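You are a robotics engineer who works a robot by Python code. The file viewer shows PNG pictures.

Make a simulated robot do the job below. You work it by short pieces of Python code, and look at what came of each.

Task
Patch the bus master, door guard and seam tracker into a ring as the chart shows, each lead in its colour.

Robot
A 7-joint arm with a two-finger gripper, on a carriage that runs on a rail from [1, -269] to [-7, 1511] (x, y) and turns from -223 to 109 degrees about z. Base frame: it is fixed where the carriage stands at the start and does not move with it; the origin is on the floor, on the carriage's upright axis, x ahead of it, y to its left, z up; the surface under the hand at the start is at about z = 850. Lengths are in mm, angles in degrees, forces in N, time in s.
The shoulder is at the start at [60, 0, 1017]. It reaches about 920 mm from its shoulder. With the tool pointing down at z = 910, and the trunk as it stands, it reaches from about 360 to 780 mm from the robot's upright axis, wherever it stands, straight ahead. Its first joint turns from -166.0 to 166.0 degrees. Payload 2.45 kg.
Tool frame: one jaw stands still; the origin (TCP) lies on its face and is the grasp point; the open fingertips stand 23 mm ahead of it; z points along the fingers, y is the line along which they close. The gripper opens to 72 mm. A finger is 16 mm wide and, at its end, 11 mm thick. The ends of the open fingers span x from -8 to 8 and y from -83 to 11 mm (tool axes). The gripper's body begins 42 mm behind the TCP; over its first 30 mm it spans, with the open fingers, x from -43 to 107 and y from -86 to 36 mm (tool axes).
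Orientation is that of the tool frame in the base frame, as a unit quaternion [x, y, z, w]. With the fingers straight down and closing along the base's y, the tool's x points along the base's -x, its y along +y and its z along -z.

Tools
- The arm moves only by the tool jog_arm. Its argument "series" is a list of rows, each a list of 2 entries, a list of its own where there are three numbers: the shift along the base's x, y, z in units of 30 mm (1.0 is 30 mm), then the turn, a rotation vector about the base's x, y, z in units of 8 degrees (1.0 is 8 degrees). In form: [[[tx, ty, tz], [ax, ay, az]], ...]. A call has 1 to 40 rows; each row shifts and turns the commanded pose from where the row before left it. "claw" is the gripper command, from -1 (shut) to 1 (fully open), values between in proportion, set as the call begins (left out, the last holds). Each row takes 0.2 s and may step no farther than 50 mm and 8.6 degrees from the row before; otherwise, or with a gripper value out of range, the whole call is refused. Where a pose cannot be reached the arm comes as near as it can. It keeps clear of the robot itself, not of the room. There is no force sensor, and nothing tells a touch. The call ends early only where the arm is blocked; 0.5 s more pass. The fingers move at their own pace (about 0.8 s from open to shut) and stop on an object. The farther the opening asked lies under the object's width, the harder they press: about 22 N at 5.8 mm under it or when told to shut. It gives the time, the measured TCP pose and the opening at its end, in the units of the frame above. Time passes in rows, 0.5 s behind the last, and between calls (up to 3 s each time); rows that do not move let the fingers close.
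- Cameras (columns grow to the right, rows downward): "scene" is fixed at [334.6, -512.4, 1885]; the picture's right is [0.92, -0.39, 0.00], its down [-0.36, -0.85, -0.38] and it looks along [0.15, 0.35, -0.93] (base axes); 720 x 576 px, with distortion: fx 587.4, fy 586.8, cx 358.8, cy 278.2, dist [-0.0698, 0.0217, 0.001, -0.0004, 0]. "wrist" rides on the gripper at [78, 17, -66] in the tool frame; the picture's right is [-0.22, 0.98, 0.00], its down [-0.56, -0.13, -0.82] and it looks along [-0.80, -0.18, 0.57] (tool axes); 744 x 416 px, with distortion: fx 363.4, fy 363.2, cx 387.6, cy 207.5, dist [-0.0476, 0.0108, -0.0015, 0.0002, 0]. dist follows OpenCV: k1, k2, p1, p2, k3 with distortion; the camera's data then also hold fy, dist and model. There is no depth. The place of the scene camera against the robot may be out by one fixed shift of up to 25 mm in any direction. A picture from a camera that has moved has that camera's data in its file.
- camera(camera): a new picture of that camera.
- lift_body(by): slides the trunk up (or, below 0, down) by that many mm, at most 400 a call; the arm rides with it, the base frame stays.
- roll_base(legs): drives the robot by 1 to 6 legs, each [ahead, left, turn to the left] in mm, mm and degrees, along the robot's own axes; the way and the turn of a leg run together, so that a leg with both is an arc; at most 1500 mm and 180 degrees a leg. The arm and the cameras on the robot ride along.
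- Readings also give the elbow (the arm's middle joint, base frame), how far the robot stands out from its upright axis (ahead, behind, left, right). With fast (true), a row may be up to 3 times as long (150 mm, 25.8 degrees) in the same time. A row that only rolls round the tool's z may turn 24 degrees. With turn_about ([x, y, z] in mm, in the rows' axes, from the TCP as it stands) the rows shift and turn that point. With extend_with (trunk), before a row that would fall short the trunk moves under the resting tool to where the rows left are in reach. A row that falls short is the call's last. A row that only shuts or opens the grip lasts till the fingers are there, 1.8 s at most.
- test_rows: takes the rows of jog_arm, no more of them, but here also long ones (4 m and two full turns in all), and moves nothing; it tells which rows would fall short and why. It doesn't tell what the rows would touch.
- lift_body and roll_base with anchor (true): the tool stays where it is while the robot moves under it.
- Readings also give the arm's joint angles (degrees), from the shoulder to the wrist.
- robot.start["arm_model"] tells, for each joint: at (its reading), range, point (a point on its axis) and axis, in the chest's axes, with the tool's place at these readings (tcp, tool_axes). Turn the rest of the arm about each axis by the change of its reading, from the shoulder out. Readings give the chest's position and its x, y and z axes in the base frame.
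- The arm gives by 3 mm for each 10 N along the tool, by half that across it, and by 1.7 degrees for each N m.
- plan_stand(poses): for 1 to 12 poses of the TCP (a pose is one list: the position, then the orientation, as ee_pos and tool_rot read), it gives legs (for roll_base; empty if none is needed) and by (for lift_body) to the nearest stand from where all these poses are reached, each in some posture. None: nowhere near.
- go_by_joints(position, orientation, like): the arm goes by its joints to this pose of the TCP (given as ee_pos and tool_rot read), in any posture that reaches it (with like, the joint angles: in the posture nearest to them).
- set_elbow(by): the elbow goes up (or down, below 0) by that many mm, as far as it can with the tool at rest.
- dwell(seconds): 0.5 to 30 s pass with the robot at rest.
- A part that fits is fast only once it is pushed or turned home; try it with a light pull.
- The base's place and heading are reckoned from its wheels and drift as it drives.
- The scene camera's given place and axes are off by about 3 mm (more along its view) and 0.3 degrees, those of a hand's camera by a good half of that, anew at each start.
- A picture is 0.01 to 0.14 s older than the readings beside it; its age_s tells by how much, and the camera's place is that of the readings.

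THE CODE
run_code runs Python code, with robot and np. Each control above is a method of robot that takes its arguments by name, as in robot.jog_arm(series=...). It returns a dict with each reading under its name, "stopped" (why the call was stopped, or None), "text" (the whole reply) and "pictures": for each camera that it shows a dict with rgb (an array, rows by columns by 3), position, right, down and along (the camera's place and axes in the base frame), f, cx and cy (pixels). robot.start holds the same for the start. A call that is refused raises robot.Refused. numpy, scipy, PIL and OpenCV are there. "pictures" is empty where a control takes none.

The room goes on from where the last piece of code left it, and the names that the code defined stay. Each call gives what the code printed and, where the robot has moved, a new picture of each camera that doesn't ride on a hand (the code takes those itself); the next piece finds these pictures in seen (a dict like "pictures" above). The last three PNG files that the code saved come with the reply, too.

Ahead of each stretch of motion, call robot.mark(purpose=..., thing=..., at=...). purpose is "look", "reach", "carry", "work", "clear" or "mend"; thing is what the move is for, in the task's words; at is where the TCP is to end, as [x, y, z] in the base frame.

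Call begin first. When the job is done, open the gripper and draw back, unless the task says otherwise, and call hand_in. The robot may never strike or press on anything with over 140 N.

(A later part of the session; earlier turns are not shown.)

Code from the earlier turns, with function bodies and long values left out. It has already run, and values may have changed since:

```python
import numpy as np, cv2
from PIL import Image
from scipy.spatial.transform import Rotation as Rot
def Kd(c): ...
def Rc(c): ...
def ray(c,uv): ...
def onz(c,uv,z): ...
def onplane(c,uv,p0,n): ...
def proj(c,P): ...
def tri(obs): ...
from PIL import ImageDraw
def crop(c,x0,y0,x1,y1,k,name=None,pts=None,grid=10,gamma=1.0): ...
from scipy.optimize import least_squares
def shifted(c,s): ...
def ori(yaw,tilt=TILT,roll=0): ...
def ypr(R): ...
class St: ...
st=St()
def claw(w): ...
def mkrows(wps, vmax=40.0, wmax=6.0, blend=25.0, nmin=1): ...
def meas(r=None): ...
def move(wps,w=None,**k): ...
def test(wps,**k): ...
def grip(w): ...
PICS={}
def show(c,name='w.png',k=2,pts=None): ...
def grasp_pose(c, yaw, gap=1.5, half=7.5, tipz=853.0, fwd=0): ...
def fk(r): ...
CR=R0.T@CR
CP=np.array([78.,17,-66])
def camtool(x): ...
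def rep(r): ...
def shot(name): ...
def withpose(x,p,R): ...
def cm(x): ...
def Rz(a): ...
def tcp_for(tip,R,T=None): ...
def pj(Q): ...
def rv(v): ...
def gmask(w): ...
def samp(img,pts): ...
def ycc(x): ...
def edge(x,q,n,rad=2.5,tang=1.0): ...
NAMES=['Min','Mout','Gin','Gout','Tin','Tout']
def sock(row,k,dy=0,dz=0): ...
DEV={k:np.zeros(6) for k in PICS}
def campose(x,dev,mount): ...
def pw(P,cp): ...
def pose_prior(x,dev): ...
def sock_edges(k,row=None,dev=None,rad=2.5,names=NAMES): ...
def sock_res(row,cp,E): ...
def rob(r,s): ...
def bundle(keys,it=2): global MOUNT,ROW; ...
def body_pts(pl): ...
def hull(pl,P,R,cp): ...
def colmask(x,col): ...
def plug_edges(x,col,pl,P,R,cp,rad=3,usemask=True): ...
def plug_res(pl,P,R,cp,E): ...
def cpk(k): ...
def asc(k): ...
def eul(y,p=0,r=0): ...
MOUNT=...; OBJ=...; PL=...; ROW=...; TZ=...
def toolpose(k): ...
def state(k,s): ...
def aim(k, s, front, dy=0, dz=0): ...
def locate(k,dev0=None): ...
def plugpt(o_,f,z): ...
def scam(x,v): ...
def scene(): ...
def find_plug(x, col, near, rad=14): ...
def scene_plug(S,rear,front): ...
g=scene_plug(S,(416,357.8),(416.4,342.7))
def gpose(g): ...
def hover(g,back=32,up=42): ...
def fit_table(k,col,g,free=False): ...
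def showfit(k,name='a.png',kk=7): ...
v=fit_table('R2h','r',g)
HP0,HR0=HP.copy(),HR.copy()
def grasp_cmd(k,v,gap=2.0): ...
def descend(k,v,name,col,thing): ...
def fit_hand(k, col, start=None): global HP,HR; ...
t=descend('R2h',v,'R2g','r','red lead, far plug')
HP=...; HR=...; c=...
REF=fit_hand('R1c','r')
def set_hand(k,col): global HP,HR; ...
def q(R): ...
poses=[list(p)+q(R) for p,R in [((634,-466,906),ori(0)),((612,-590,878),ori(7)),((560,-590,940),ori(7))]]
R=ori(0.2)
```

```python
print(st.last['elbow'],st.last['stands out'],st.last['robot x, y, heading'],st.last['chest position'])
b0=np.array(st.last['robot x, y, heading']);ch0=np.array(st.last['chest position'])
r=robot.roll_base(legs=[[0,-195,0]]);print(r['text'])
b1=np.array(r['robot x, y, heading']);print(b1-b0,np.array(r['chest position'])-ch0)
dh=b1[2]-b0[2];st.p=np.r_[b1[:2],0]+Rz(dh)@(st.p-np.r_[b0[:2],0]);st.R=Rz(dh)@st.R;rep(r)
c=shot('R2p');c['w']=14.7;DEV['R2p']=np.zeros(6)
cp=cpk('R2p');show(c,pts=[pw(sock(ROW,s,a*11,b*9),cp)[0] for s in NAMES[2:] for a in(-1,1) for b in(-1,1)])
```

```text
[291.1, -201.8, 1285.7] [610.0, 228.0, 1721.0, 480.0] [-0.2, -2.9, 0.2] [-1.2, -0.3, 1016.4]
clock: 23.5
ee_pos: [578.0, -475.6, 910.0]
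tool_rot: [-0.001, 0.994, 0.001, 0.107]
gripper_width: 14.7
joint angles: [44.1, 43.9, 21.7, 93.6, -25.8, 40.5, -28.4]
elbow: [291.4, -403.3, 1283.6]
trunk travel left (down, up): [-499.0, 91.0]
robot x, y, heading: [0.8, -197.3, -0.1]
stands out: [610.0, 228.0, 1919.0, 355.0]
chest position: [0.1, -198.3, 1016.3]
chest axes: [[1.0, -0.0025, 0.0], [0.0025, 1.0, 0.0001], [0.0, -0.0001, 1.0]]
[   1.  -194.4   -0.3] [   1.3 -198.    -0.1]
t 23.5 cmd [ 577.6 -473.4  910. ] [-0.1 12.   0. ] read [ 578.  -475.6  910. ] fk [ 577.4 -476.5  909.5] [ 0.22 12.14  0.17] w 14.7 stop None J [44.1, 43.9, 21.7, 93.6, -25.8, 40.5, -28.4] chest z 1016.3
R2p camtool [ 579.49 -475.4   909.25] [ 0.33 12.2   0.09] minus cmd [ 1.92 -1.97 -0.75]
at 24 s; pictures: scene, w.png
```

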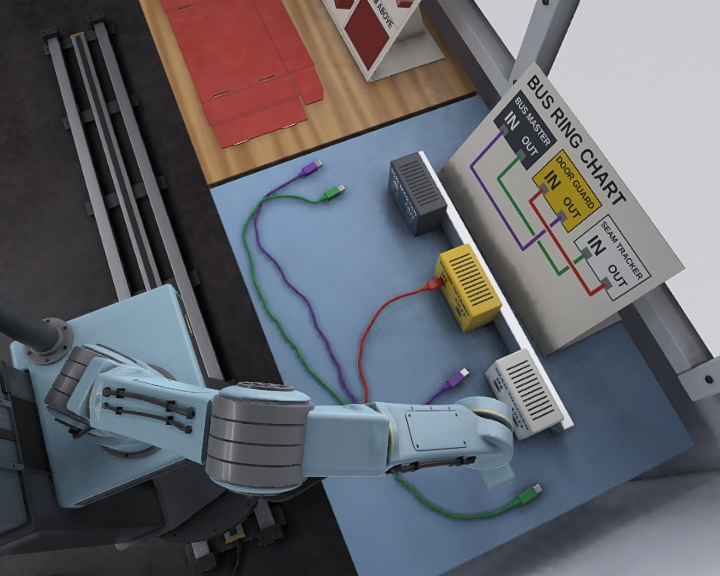

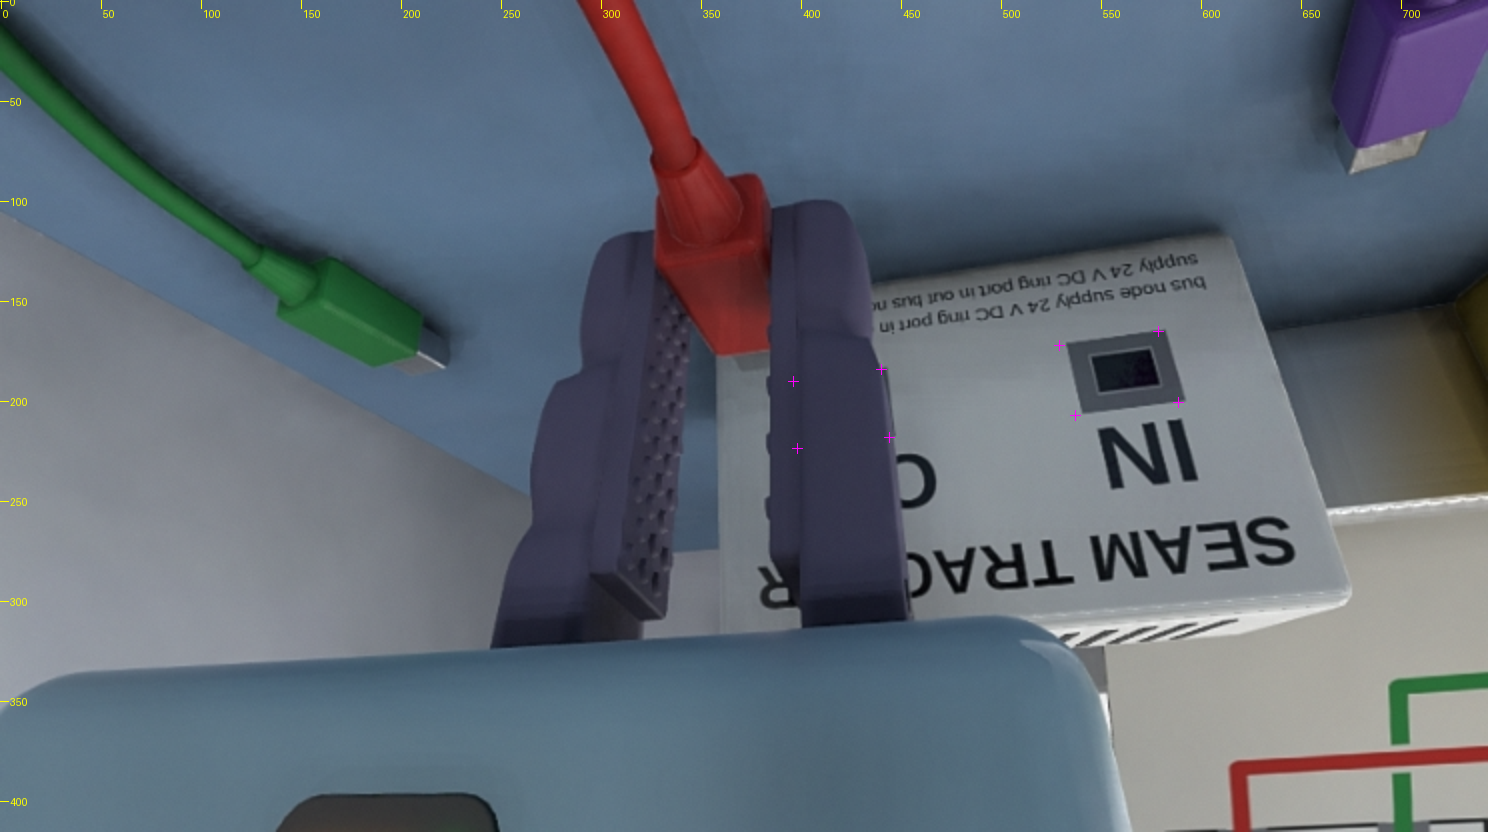

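```python
st.p=np.array([578.8,-475.0,910.]);st.R=ori(.2);c['cmd']=(st.p.copy(),st.R.copy())
locate('R2p');fit_hand('R2p','r');state('R2p','Tout')
OBJ['G2']=fit_table('R2p','g',[622,-593,7]);OBJ['P2']=fit_table('R2p','p',[595,-367.5,15])
p,R=aim('R2p','Tout',-16.5,dz=.4);print(p,ypr(R))
if abs(DEV['R2p'][:3]).max()<3:
    move([(p+[-10,0,0],R),(p,R)],vmax=14,blend=8)
    c=shot('R2q');c['w']=14.7;locate('R2q',DEV['R2p']);state('R2q','Tout')
    show(c,pts=[e[3] for e in c['E']]);crop(c,335,140,405,235,12,'b.png',gamma=.8)
```

```text
R2p dev [ 0.06 -0.25 -0.42  0.13 -0.1   0.08] n 59 med 0.07 sd [0.38 0.25 0.3  0.16 0.18 0.17] ['Tin', 'Tout']
R2p hand [-0.18 -7.77 17.59] rot [-0.06 -0.09 -0.06] n 68 med 0.16 sd [0.26 0.11 0.3  0.28 0.51 0.23]
R2p body front [-53.12  -8.99   4.48] tip [-40.12  -8.98   4.47] ypr [0.04 0.04 0.35]
R2p plug [ 619.19 -589.22    7.13    0.15    0.18   -0.31] n 76 med 0.18
R2p plug [ 595.12 -368.6    16.24    0.24   -0.11   -0.11] n 49 med 0.16
[ 615.33677398 -465.60465221  905.8609099 ] [ 0.16 12.04 -0.35]
t 25.0 cmd [ 615.3 -465.6  905.9] [ 0.16 12.04 -0.35] read [ 614.9 -466.1  906.4] fk [ 613.8 -467.   905.9] [ 0.36 12.33 -0.46] w 14.7 stop None J [39.7, 46.9, 20.3, 87.3, -26.9, 43.3, -27.1] chest z 1016.1
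R2q camtool [ 614.44 -465.58  905.21] [ 0.34 12.38 -0.49] minus cmd [-0.9   0.03 -0.65]
R2q dev [-0.01 -0.2  -0.03 -0.09 -0.22  0.19] n 86 med 0.07 sd [0.14 0.13 0.12 0.08 0.17 0.14] ['Tin', 'Tout']
R2q body front [-16.52   0.02   0.86] tip [-3.52  0.04  0.89] ypr [ 0.11 -0.12 -0.23]
at 25 s; pictures: scene, w.png, b.png
```

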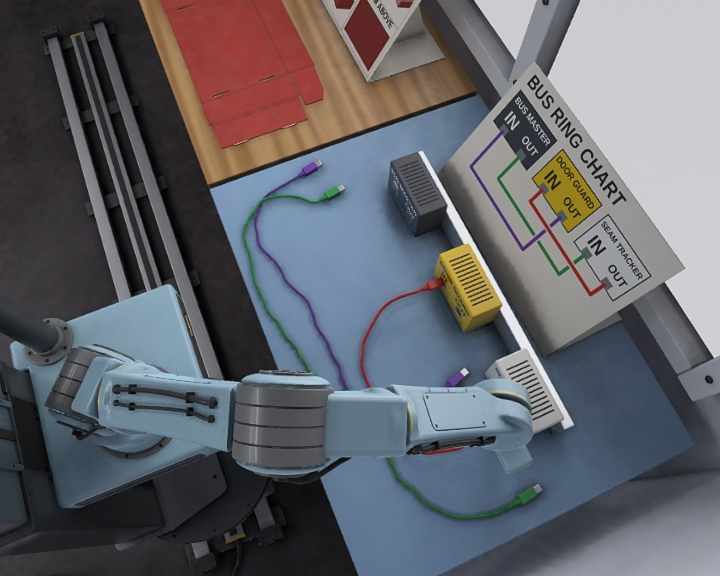

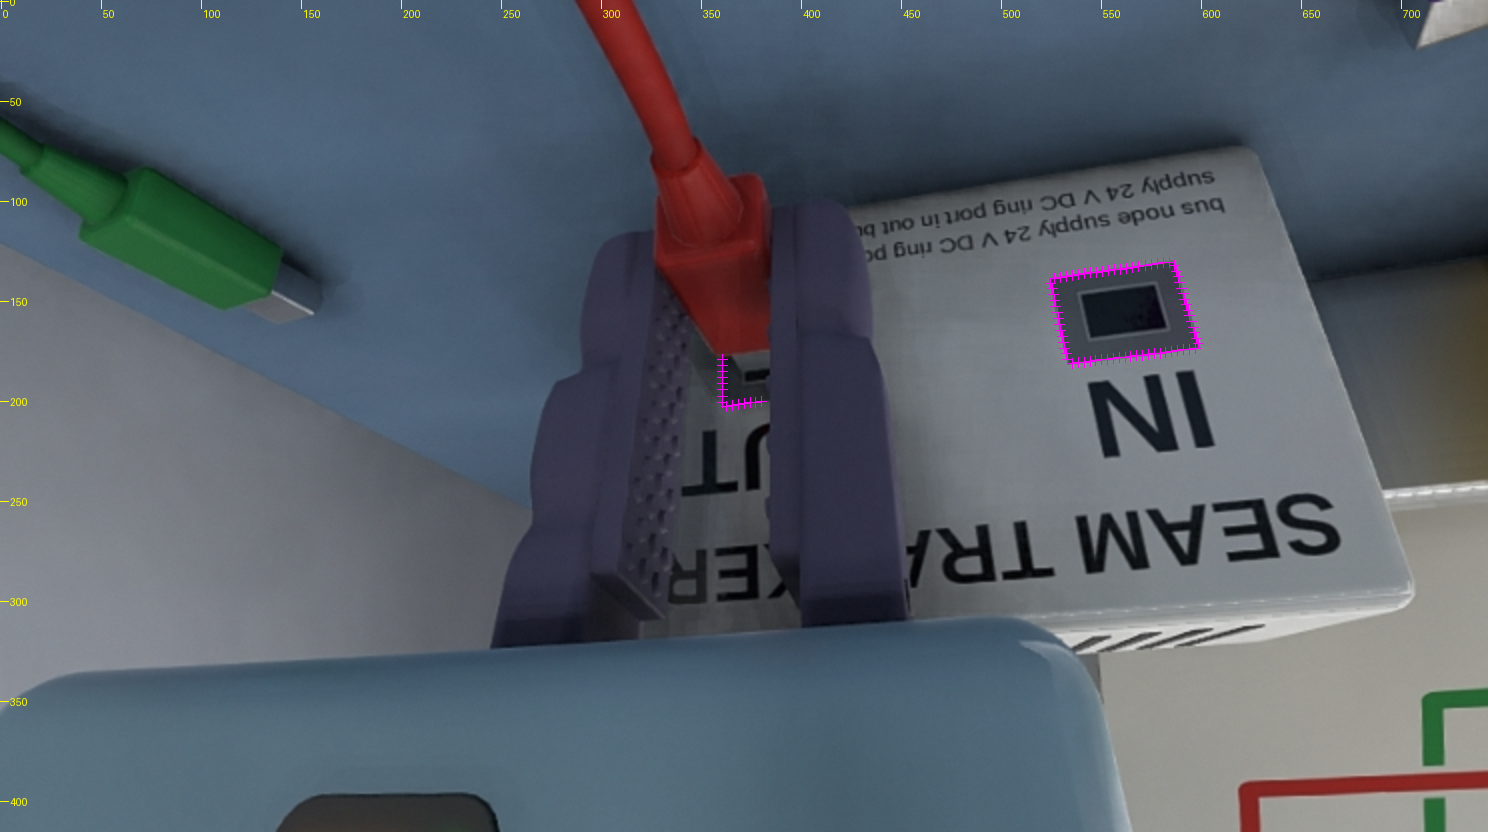

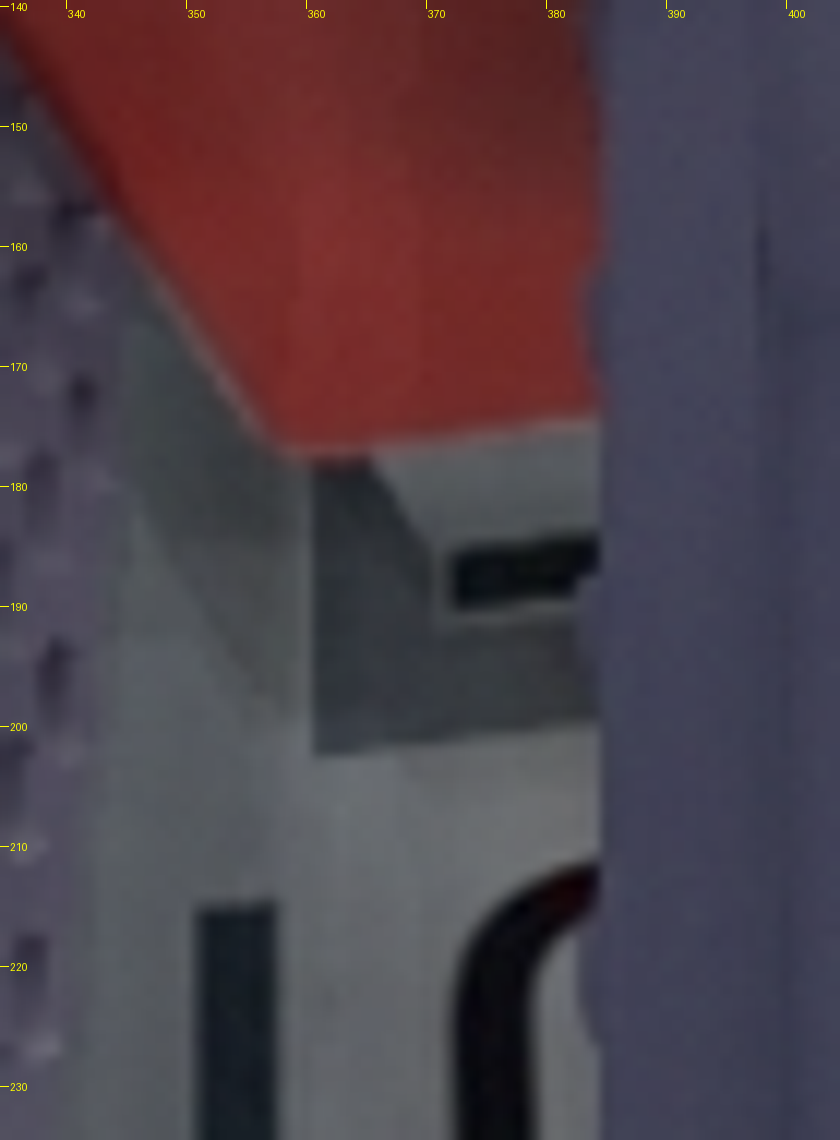

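```python
def push(k,s,name,thing,over=4.0,dz=.1):
    robot.mark(purpose='work',thing=thing,at=aim(k,s,0)[0].round(0).tolist())
    move([aim(k,s,-14.3,dz=dz),aim(k,s,over,dz=dz)],vmax=4.5,blend=.5)
    c=shot(name);c['w']=14.7;locate(name,DEV[k]+[-over,0,0,0,.4,0]);f,t=state(name,s);return f
def pull(k,s,name,thing,by=1.5,dz=.1):
    robot.mark(purpose='work',thing='light pull on '+thing,at=aim(k,s,-by)[0].round(0).tolist())
    move([aim(k,s,-by,dz=dz)],vmax=4)
    c=shot(name);c['w']=14.7;locate(name,DEV[k]+[by,0,0,0,0,0]);f,t=state(name,s);return f
def pair(a,b,name='b.png'):
    A=crop(PICS[a],315,70,400,215,8,gamma=.7);B=crop(PICS[b],315,70,400,215,8,gamma=.7);im=Image.new('RGB',(A.width*2,A.height));im.paste(A,(0,0));im.paste(B,(A.width,0));im.save(name)
f=push('R2q','Tout','R2s','red plug into seam tracker OUT');fit_hand('R2s','r')
if f[0]>-.8:
    pull('R2q','Tout','R2u','red plug in seam tracker OUT');pair('R2s','R2u')
else: pair('R2q','R2s')
```

```text
t 26.6 cmd [ 635.9 -465.5  905.2] [ 0.05 11.92 -0.13] read [ 631.5 -466.4  905.7] fk [ 631.7 -466.8  906.8] [ 0.05 11.42 -0.  ] w 14.7 stop None J [38.1, 49.1, 19.8, 82.3, -27.5, 47.6, -28.2] chest z 1017.0
R2s camtool [ 630.66 -465.36  905.64] [ 0.18 11.41 -0.04] minus cmd [-5.24  0.14  0.47]
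R2s dev [-4.41 -0.43  0.16  0.14  0.43  0.19] n 95 med 0.05 sd [0.13 0.09 0.09 0.08 0.15 0.13] ['Tin', 'Tout']
R2s body front [-0.59 -0.13  0.05] tip [12.41 -0.12 -0.09] ypr [0.   0.65 0.24]
R2s hand [-0.17 -7.75 17.3 ] rot [-0.02 -1.96  0.11] n 55 med 0.26 sd [0.28 0.12 0.33 0.29 0.59 0.24]
t 27.3 cmd [ 630.4 -465.5  905.2] [ 0.05 11.92 -0.13] read [ 631.2 -466.4  905.4] fk [ 629.5 -466.5  905.2] [ 0.38 12.07 -0.26] w 14.7 stop None J [38.4, 48.7, 20.0, 83.2, -27.3, 46.2, -28.0] chest z 1015.5
R2u camtool [ 631.32 -466.62  904.67] [ 0.43 12.09 -0.23] minus cmd [ 0.91 -1.09 -0.5 ]
R2u dev [ 0.85 -0.38 -0.07 -0.07 -0.08  0.34] n 96 med 0.05 sd [0.14 0.09 0.09 0.08 0.15 0.13] ['Tin', 'Tout']
R2u body front [-0.67 -0.13  0.01] tip [12.33 -0.1  -0.02] ypr [0.14 0.14 0.03]
at 27 s; pictures: scene, b.png
```

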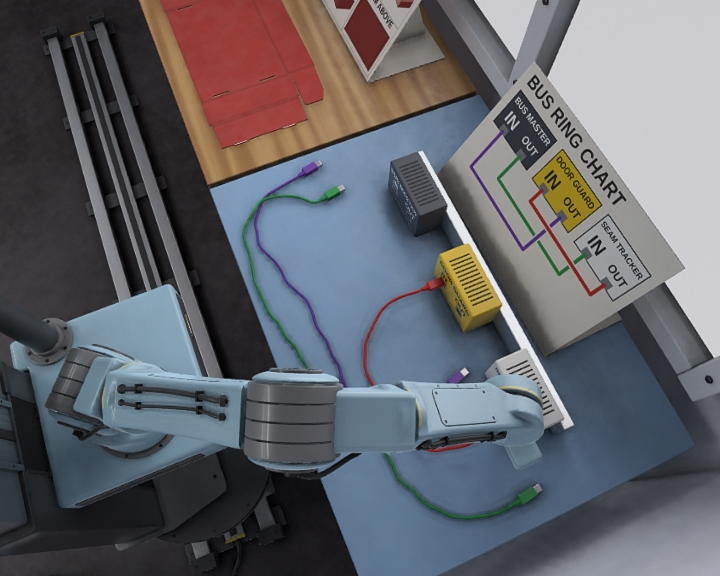

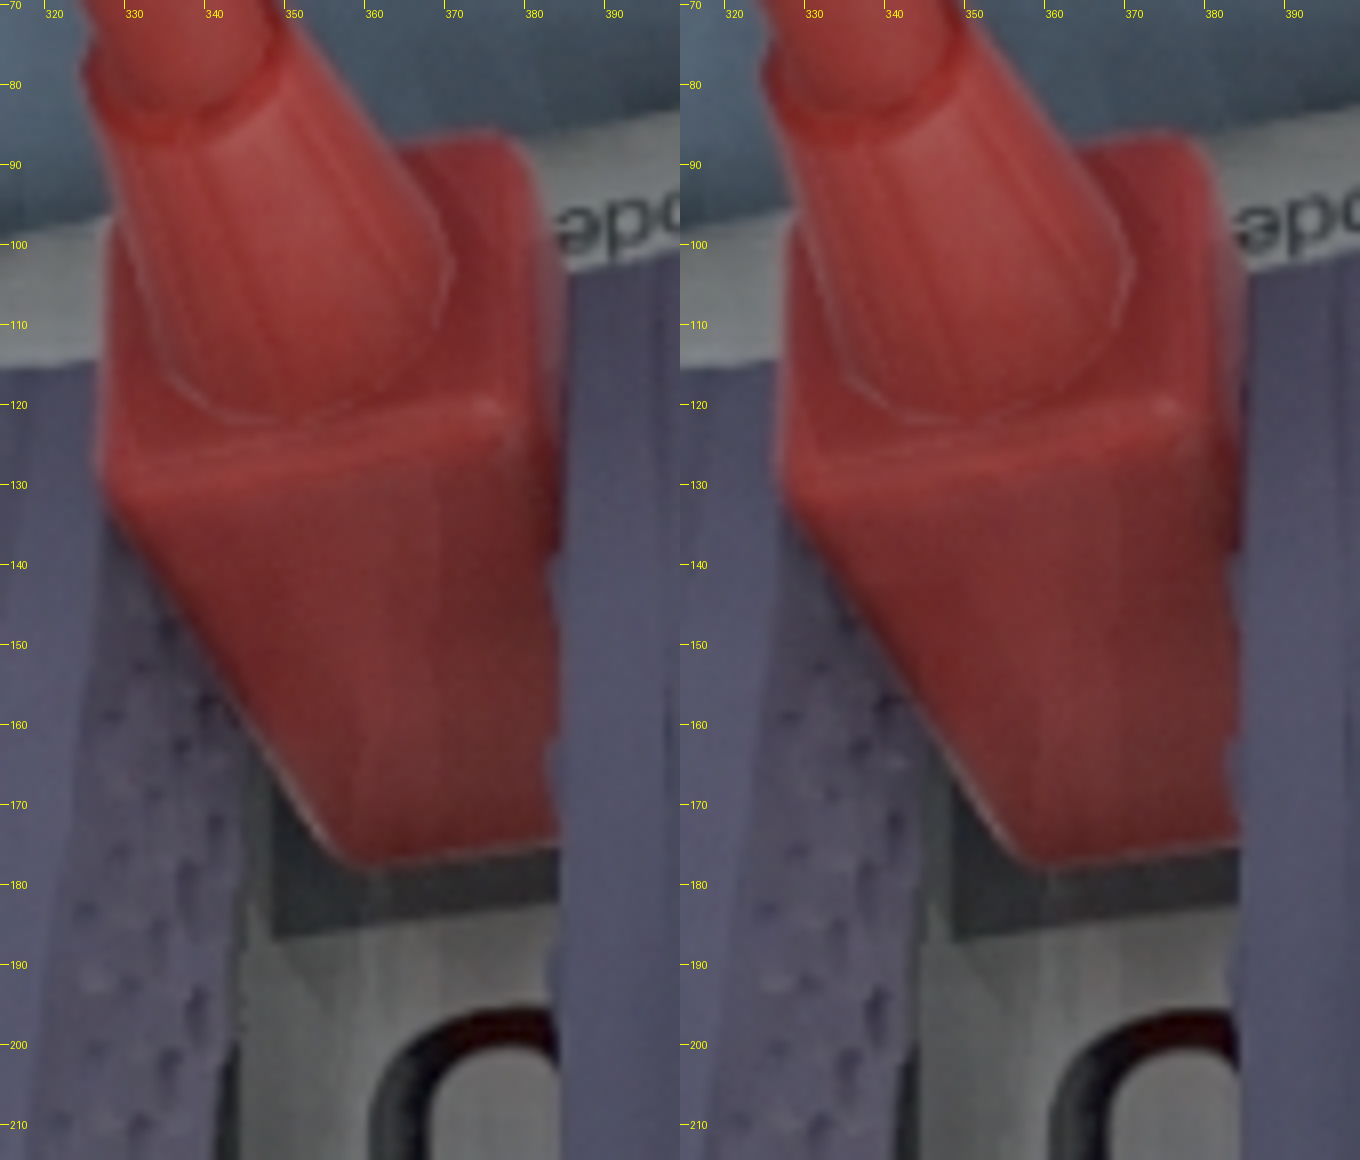

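```python
A=asc('R2p');print([onz(A,uv,TZ).round(0) for uv in [(0,107),(265,247)]])
S=scene();print([onz(S,uv,TZ).round(0) for uv in [(450,572),(694,444),(357,575),(210,187),(480,96)]])
crop(S,330,330,720,576,4,'a.png',grid=20,gamma=.8)
show(PICS['R2u'])
print(st.last['elbow'],st.last['stands out'])
```

```text
[array([ 573., -640.,  854.]), array([ 787., -635.,  854.])]
[array([ 453., -645.,  854.]), array([ 931., -634.,  854.]), array([ 315., -591.,  854.]), array([314., 179., 854.]), array([927., 173., 854.])]
[326.8, -392.6, 1258.4] [663.0, 228.0, 1920.0, 345.0]
at 27 s; pictures: a.png, w.png
```

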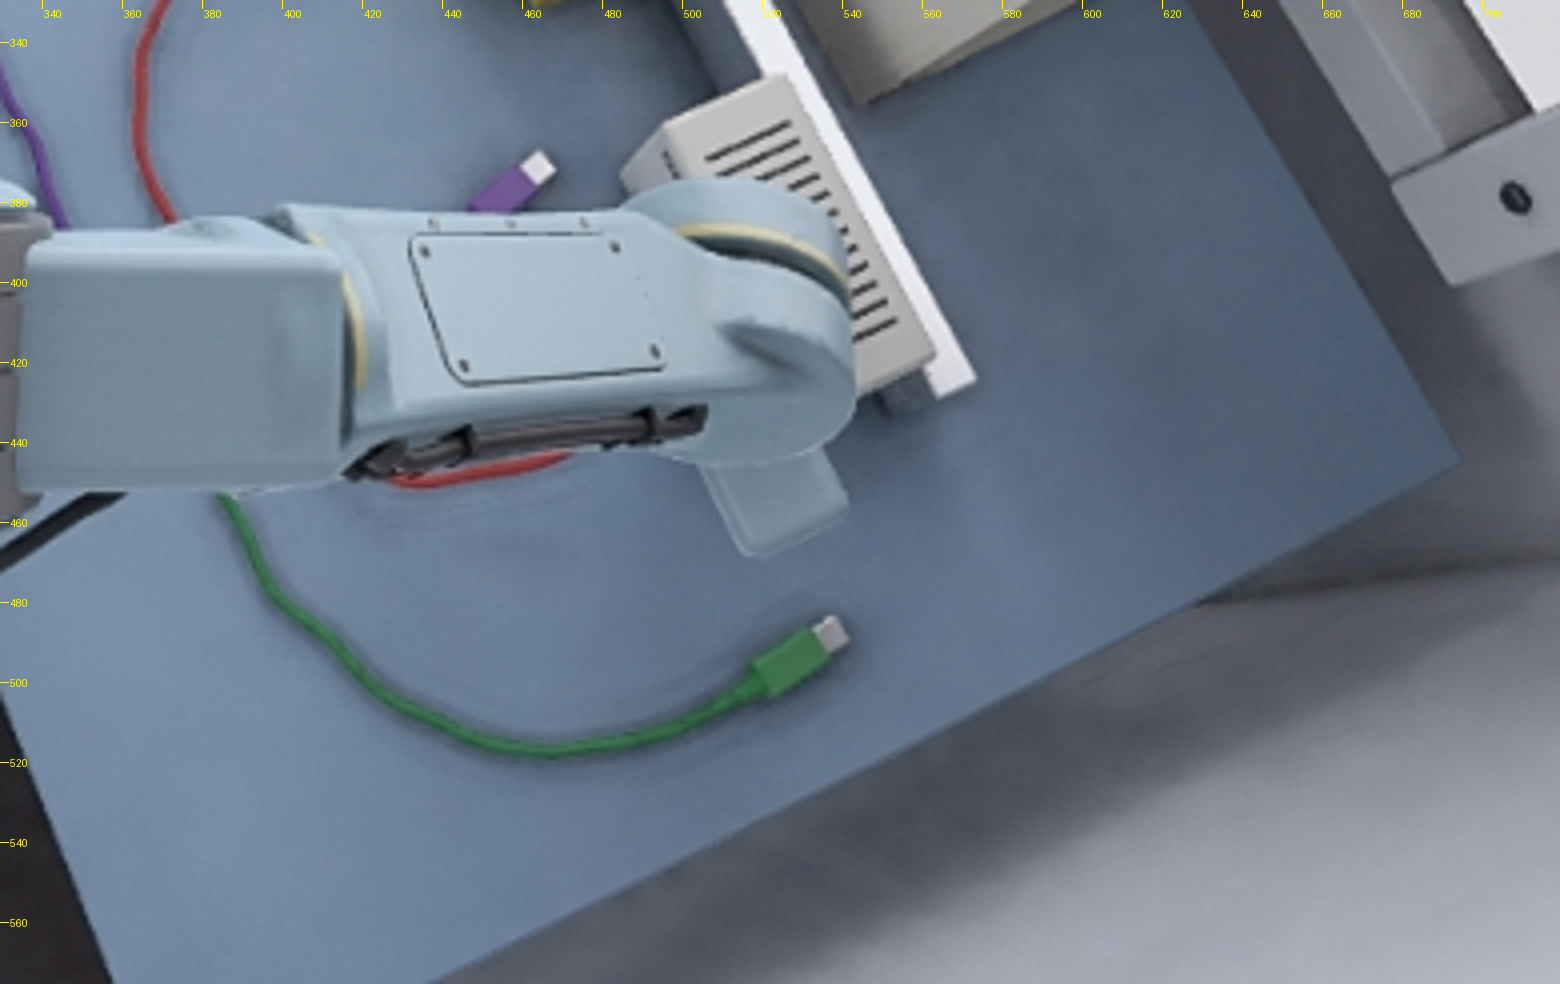

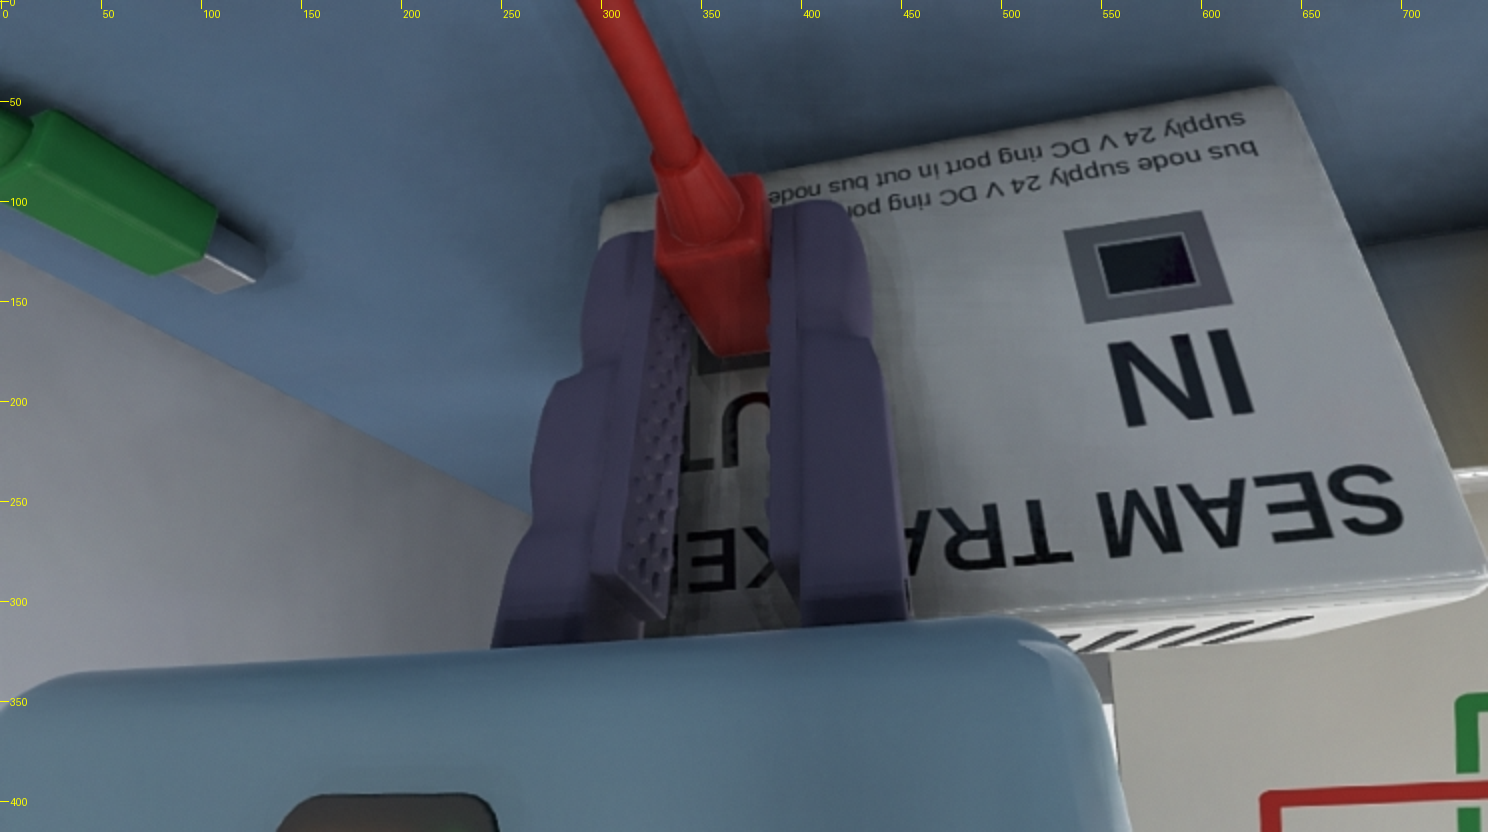

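```python
P,e=tri([(S,(708.5,378.5)),(asc('W0'),(172,284))]);print('bolt',P,e)
o_,v_=ray(S,(700,470.5));print('side wall y at back wall',(o_+v_*(P[0]-o_[0])/v_[0]))
g=OBJ['P2'][:3]
def leave(thing,nxt,target,via=(),**k):
    up=(st.p+[-9,1.5,36],st.R)
    robot.mark(purpose='clear',thing=thing,at=up[0].round(0).tolist());grip(32)
    robot.mark(purpose='reach',thing=nxt,at=gpose(target)[0].round(0).tolist())
    move([up,*via,hover(target)],**{'vmax':38,'wmax':7.5,'blend':16,**k})
leave('red plug in seam tracker OUT','purple lead, far plug',g)
c=shot('P2h');c['w']=32;locate('P2h');show(c)
v=fit_table('P2h','p',g);fit_table('P2h','p',v,True);showfit('P2h')
```

```text
bolt [ 938.07917109 -542.62974723  983.91998563] [0.69, 0.69]
side wall y at back wall [ 938.07917109 -682.43194641  812.08619216]
t 27.9 cmd [ 630.4 -465.5  905.2] [ 0.05 11.92 -0.13] read [ 629.7 -465.7  905.2] fk [ 628.8 -466.   904.5] [ 0.4  12.12 -0.14] w 32.1 stop None J [38.5, 48.7, 20.1, 83.4, -27.2, 46.0, -28.0] chest z 1015.5
t 29.7 cmd [ 557.4 -369.5  920.1] [16.24 12.    0.  ] read [ 557.5 -370.1  920.8] fk [ 555.  -370.7  920. ] [16.27 12.12  0.1 ] w 32.1 stop None J [40.4, 37.3, 26.2, 106.8, -25.5, 34.8, -31.9] chest z 1015.5
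P2h camtool [ 555.96 -369.32  919.14] [16.27 12.13  0.06] minus cmd [-1.42  0.16 -1.  ]
P2h dev [-1.04 -0.4   0.52  0.21 -0.12  0.12] n 125 med 0.09 sd [0.13 0.16 0.27 0.03 0.17 0.06] ['Gin', 'Gout', 'Tin', 'Tout']
P2h plug [ 595.61 -367.94   16.41   -0.07   -0.06   -0.2 ] n 42 med 0.22
P2h plug [ 597.2  -367.89   16.16   -1.48   -1.45   -2.05] n 48 med 0.28
at 30 s; pictures: scene, w.png, a.png
```

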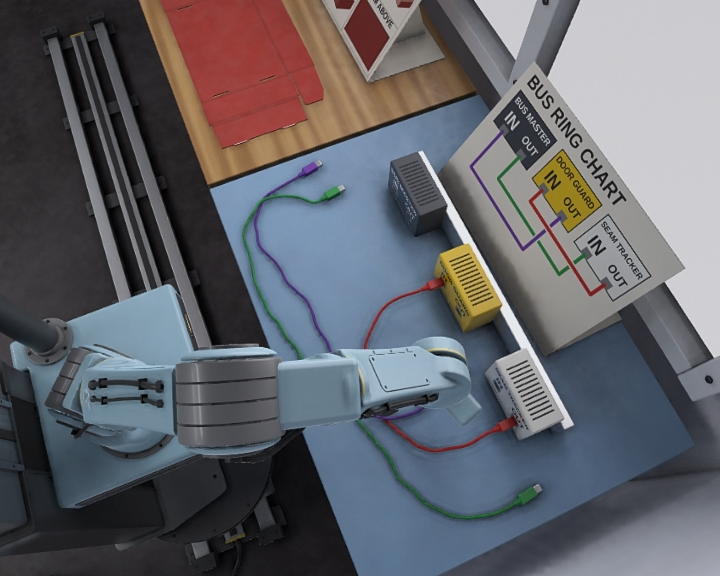

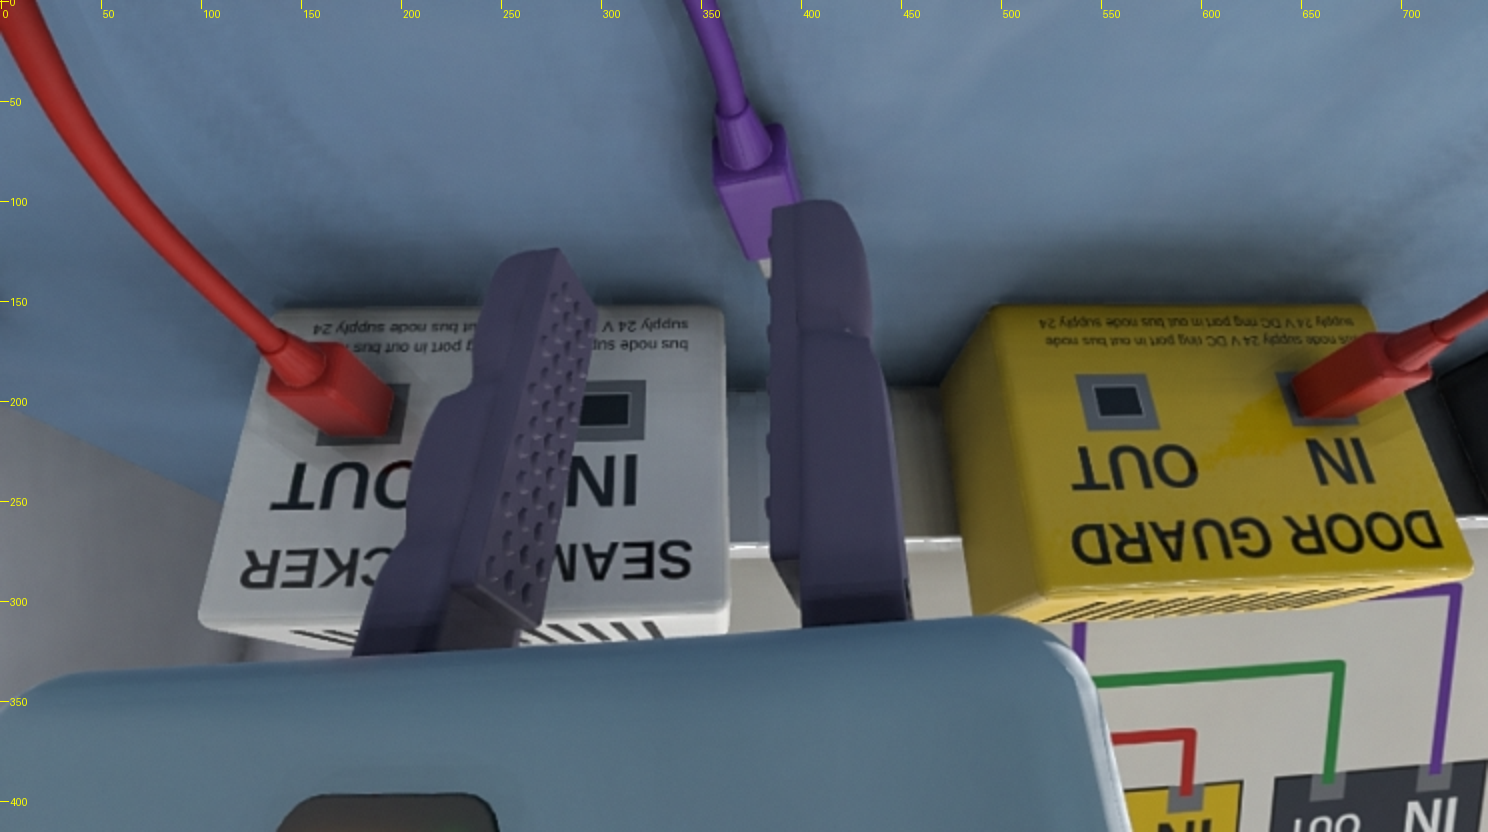

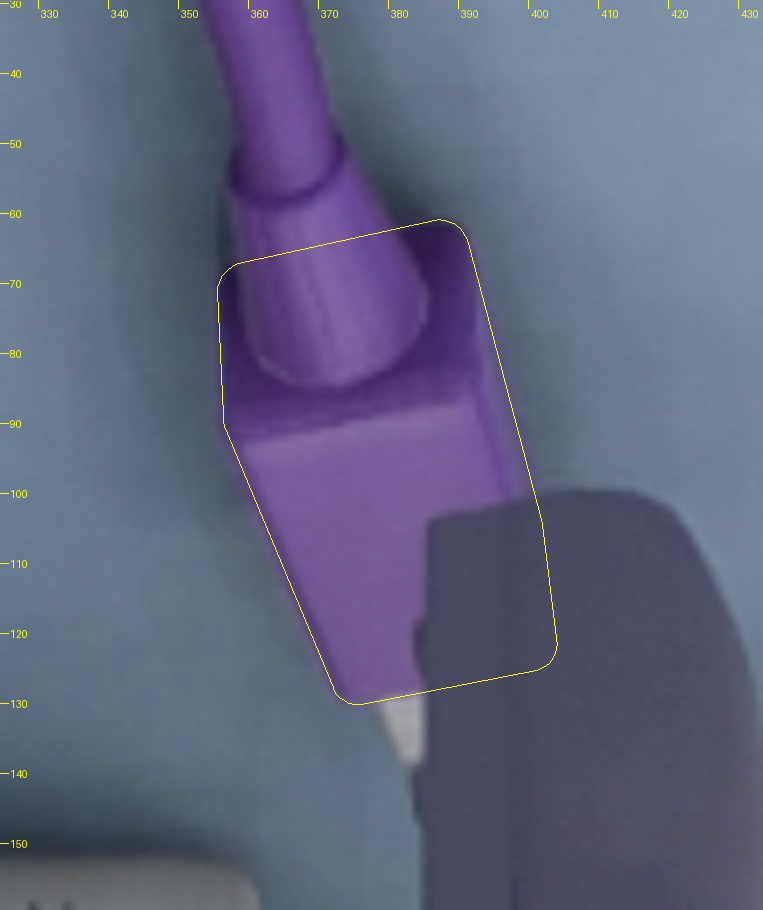

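```python
def seat(k,s,col):
    x=PICS[k];cp=cpk(k);A=Rz(ROW[1]);v=np.zeros(6)
    def pose(v): return sock(ROW,s)+A@(v[:3]+rv(v[3:])@np.array([-15.,0,0])),A@rv(v[3:])
    for rad in (4,3,2):
        E=plug_edges(x,col,PL,*pose(v),cp,rad=rad)
        if len(E)<8: print(k,s,'not seen');return
        o=least_squares(lambda v:np.r_[rob(plug_res(PL,*pose(v),cp,E),.4)*.5,v/np.array([3,.2,.2,1,1.5,1.5])],v);v=o.x
    print(k,s,'seat (front, y, z; turn)',v.round(2),'n',len(E),'sd',np.sqrt(np.diag(np.linalg.inv(o.jac.T@o.jac)))[0].round(2))
seat('P2h','Tout','r');seat('P2h','Gin','r');seat('R2h','Gin','r')
t=descend('P2h',v,'P2g','p','purple lead, far plug')
if abs(t[0])<3 and -13<t[1]<-7 and 15.5<t[2]<19.5:
    grip(0);c=shot('P2c');c['w']=st.last['gripper_width'];set_hand('P2c','p');showfit('P2c')
else: show(PICS['P2g'])
```

```text
P2h Tout seat (front, y, z; turn) [ 0.56 -0.13  0.2   0.29  0.28  1.94] n 73 sd 0.44
P2h Gin seat (front, y, z; turn) [-0.16  0.02  0.2   1.18  0.75 -1.17] n 77 sd 0.34
R2h Gin seat (front, y, z; turn) [ 0.44  0.04  0.11  0.21  0.76 -0.26] n 20 sd 2.49
t 31.5 cmd [ 590.4 -359.3  877. ] [16.29 11.83 -0.17] read [ 590.2 -362.   875.5] fk [ 588.7 -361.8  876.1] [16.23 12.09  0.1 ] w 32.1 stop None J [35.0, 44.1, 22.8, 101.7, -26.7, 32.2, -28.4] chest z 1015.5
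P2g camtool [ 590.38 -360.14  876.29] [16.29 12.16  0.11] minus cmd [-0.04 -0.88 -0.67]
P2g plug [ 595.18 -367.47   15.86    0.61   -0.13   -0.19] n 68 med 0.18
in tool [ 0.13 -9.13 16.78] yaw diff -0.55
t 32.0 cmd [ 590.4 -359.3  877. ] [16.29 11.83 -0.17] read [ 590.2 -362.   875.4] fk [ 588.8 -361.8  876. ] [16.23 12.09  0.1 ] w 15.2 stop None J [35.0, 44.1, 22.8, 101.7, -26.7, 32.2, -28.4] chest z 1015.5
P2c camtool [ 590.38 -360.15  876.29] [16.29 12.16  0.1 ] minus cmd [-0.04 -0.89 -0.67]
P2c hand [ 0.79 -7.75 15.96] rot [ 0.04  0.2  -0.07] n 43 med 0.17 sd [0.28 0.12 0.33 0.29 0.66 0.24]
HP [ 0.73 -7.73 16.39]
at 32 s; pictures: scene, a.png
```

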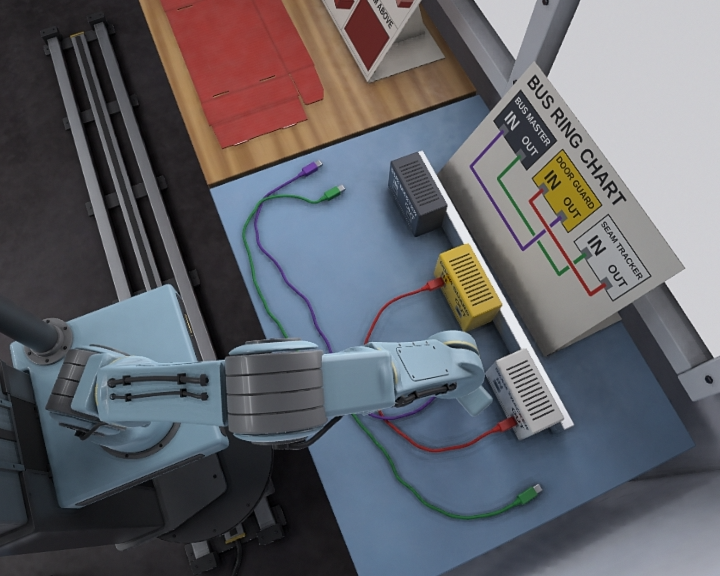

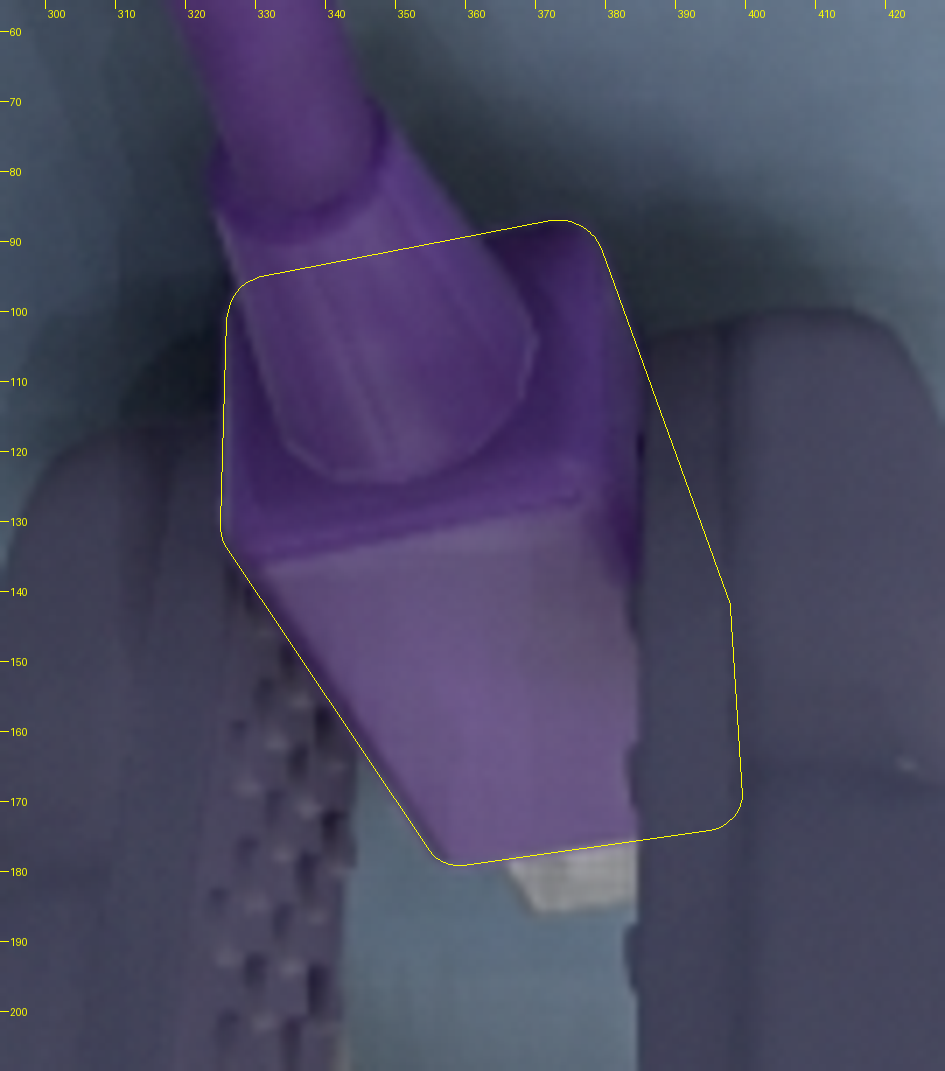

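```python
def carry(k,s,name,col,thing,via,front=-17.5,**kw):
    p,R=aim(k,s,front,dz=.5)
    robot.mark(purpose='carry',thing=thing,at=aim(k,s,0)[0].round(0).tolist())
    move([*via,(p+[-26,0,1],R),(p,R)],**{'vmax':32,'blend':20,**kw})
    c=shot(name);c['w']=st.last['gripper_width'];locate(name,DEV[k]*.5);fit_hand(name,col);state(name,s)
    show(c,pts=[e[3] for e in c['E']]);crop(c,335,140,405,235,10,'b.png',gamma=.8)
DEV['x']=np.array([-.5,-.3,-.2,.1,-.1,.12])
carry('x','Gout','P2q','p','purple lead to door guard OUT',[(st.p+[-2,2,26],ori(13))])
```

```text
t 33.9 cmd [ 613.9 -255.4  904.9] [-0.05 12.1  -0.22] read [ 614.  -256.6  904.2] fk [ 612.5 -256.8  903.6] [ 0.17 12.26 -0.12] w 14.7 stop None J [15.0, 39.3, 12.4, 102.2, -22.4, 32.0, -2.7] chest z 1015.5
P2q camtool [ 612.66 -255.84  902.22] [ 0.23 12.21 -0.11] minus cmd [-1.25 -0.43 -2.71]
P2q dev [-0.23 -0.83 -1.61  0.15 -0.13  0.29] n 130 med 0.07 sd [0.09 0.05 0.11 0.02 0.16 0.03] ['Gin', 'Gout', 'Tin', 'Tout']
P2q hand [ 0.38 -7.78 16.29] rot [ 0.01 -0.65  0.2 ] n 51 med 0.24 sd [0.29 0.12 0.34 0.29 0.63 0.25]
P2q body front [-17.2   -0.46  -0.9 ] tip [-4.2  -0.42 -0.9 ] ypr [ 0.17 -0.04  0.05]
at 34 s; pictures: scene, w.png, b.png
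```

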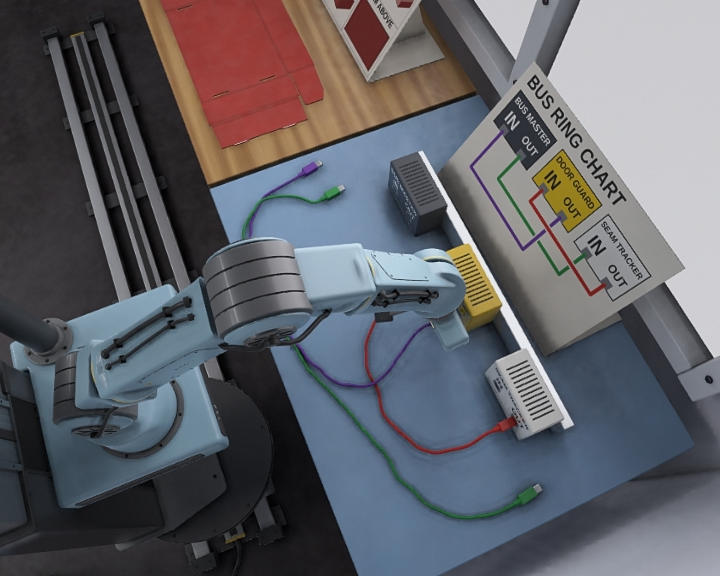

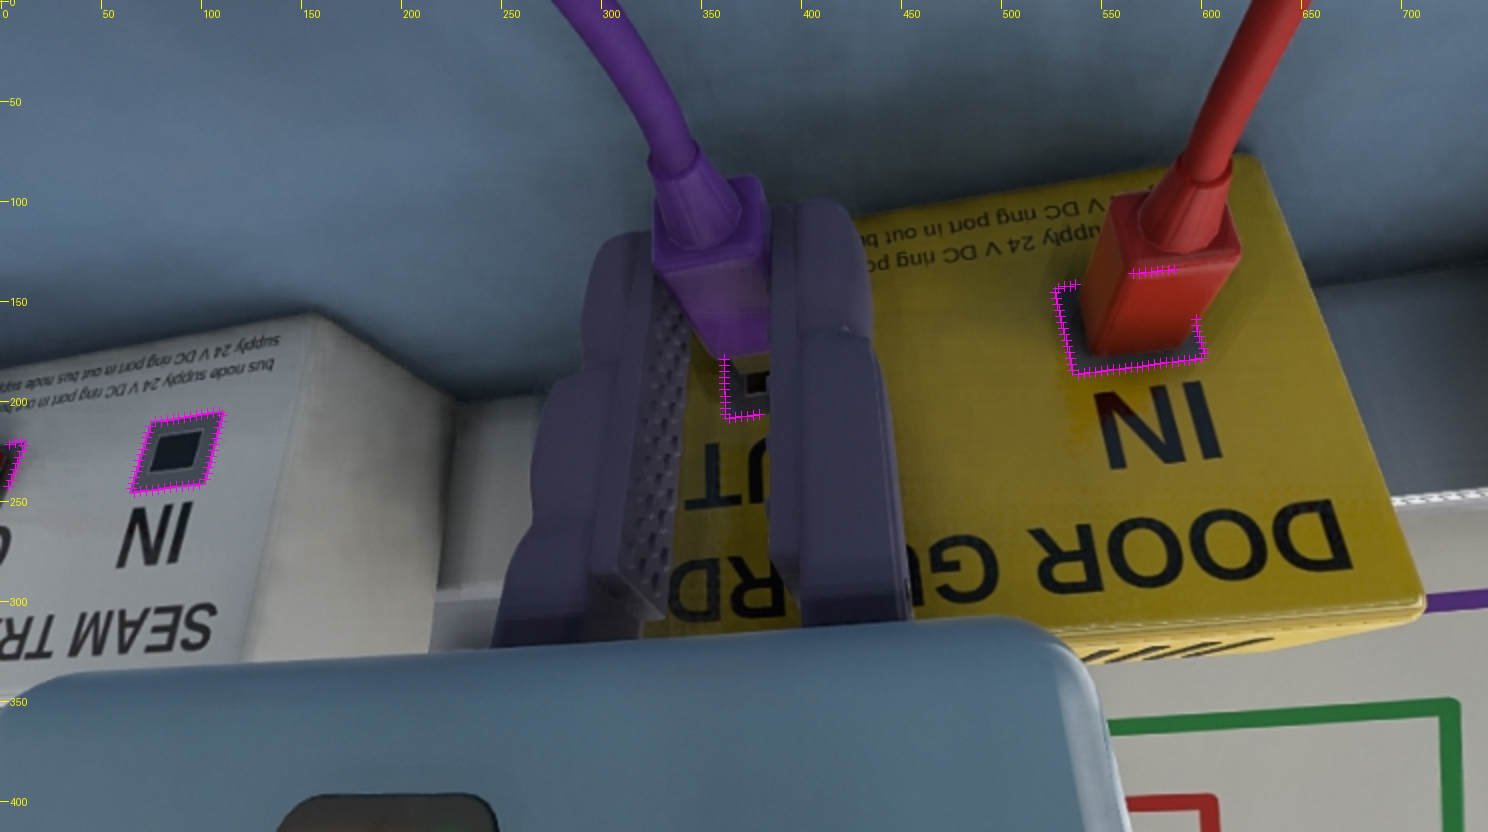

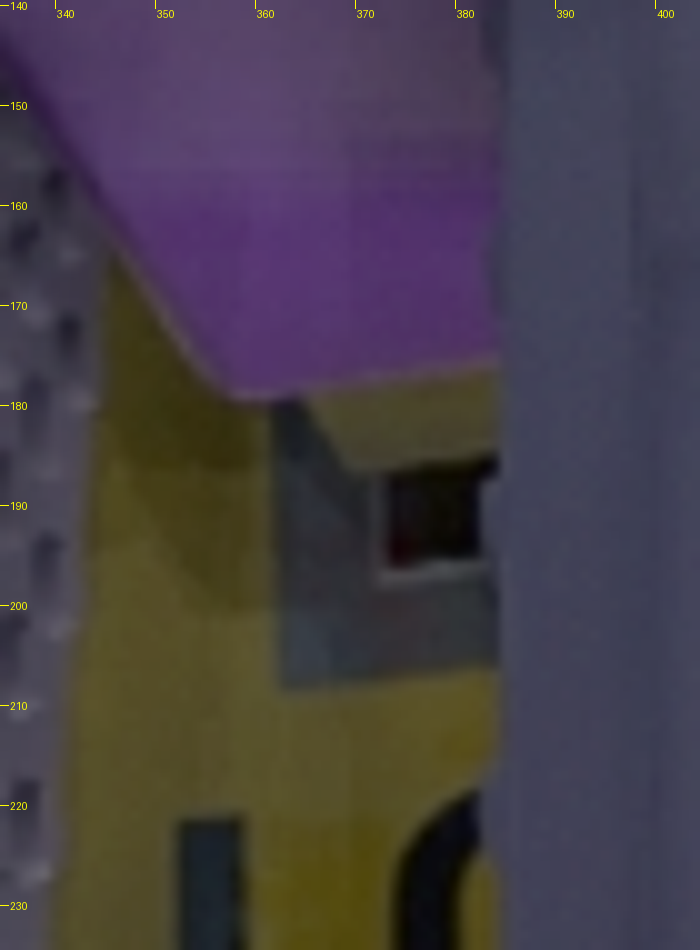

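```python
f=push('P2q','Gout','P2s','purple plug into door guard OUT',dz=.2);fit_hand('P2s','p')
if f[0]>-1.0:
    pull('P2q','Gout','P2u','purple plug in door guard OUT',by=1.8,dz=.2);pair('P2s','P2u')
else: pair('P2q','P2s')
```

```text
t 35.8 cmd [ 635.1 -254.7  906. ] [-0.21 12.06 -0.26] read [ 630.8 -255.9  905.5] fk [ 630.3 -254.9  906.1] [-0.35 11.75 -0.05] w 14.7 stop None J [15.2, 41.2, 13.7, 97.9, -24.7, 35.8, -2.1] chest z 1016.3
P2s camtool [ 630.44 -255.6   904.48] [-0.35 11.69 -0.06] minus cmd [-4.69 -0.89 -1.55]
P2s dev [-4.55 -0.71 -1.    0.23  0.31 -0.13] n 117 med 0.05 sd [0.11 0.07 0.07 0.03 0.15 0.05] ['Gin', 'Gout', 'Tin']
P2s body front [-0.51  0.04  0.67] tip [12.49 -0.05  0.56] ypr [-0.42  0.45  0.08]
P2s hand [ 0.43 -7.78 16.45] rot [ 0.01 -0.72  0.02] n 41 med 0.21 sd [0.28 0.12 0.34 0.29 0.72 0.26]
t 36.4 cmd [ 629.3 -254.8  906. ] [-0.21 12.06 -0.26] read [ 630.5 -256.   905.2] fk [ 629.4 -255.4  904.2] [-0.19 12.38 -0.15] w 14.7 stop None J [15.3, 40.9, 13.6, 98.7, -24.6, 34.4, -1.7] chest z 1015.3
P2u camtool [ 630.57 -255.16  903.96] [-0.2  12.5  -0.05] minus cmd [ 1.24 -0.4  -2.08]
P2u dev [ 1.03 -0.78 -1.23  0.21 -0.3   0.12] n 119 med 0.06 sd [0.1  0.07 0.07 0.03 0.15 0.05] ['Gin', 'Gout', 'Tin']
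P2u body front [-0.52  0.    0.62] tip [12.48 -0.04  0.65] ypr [-0.17 -0.16  0.07]
at 36 s; pictures: scene, b.png
```

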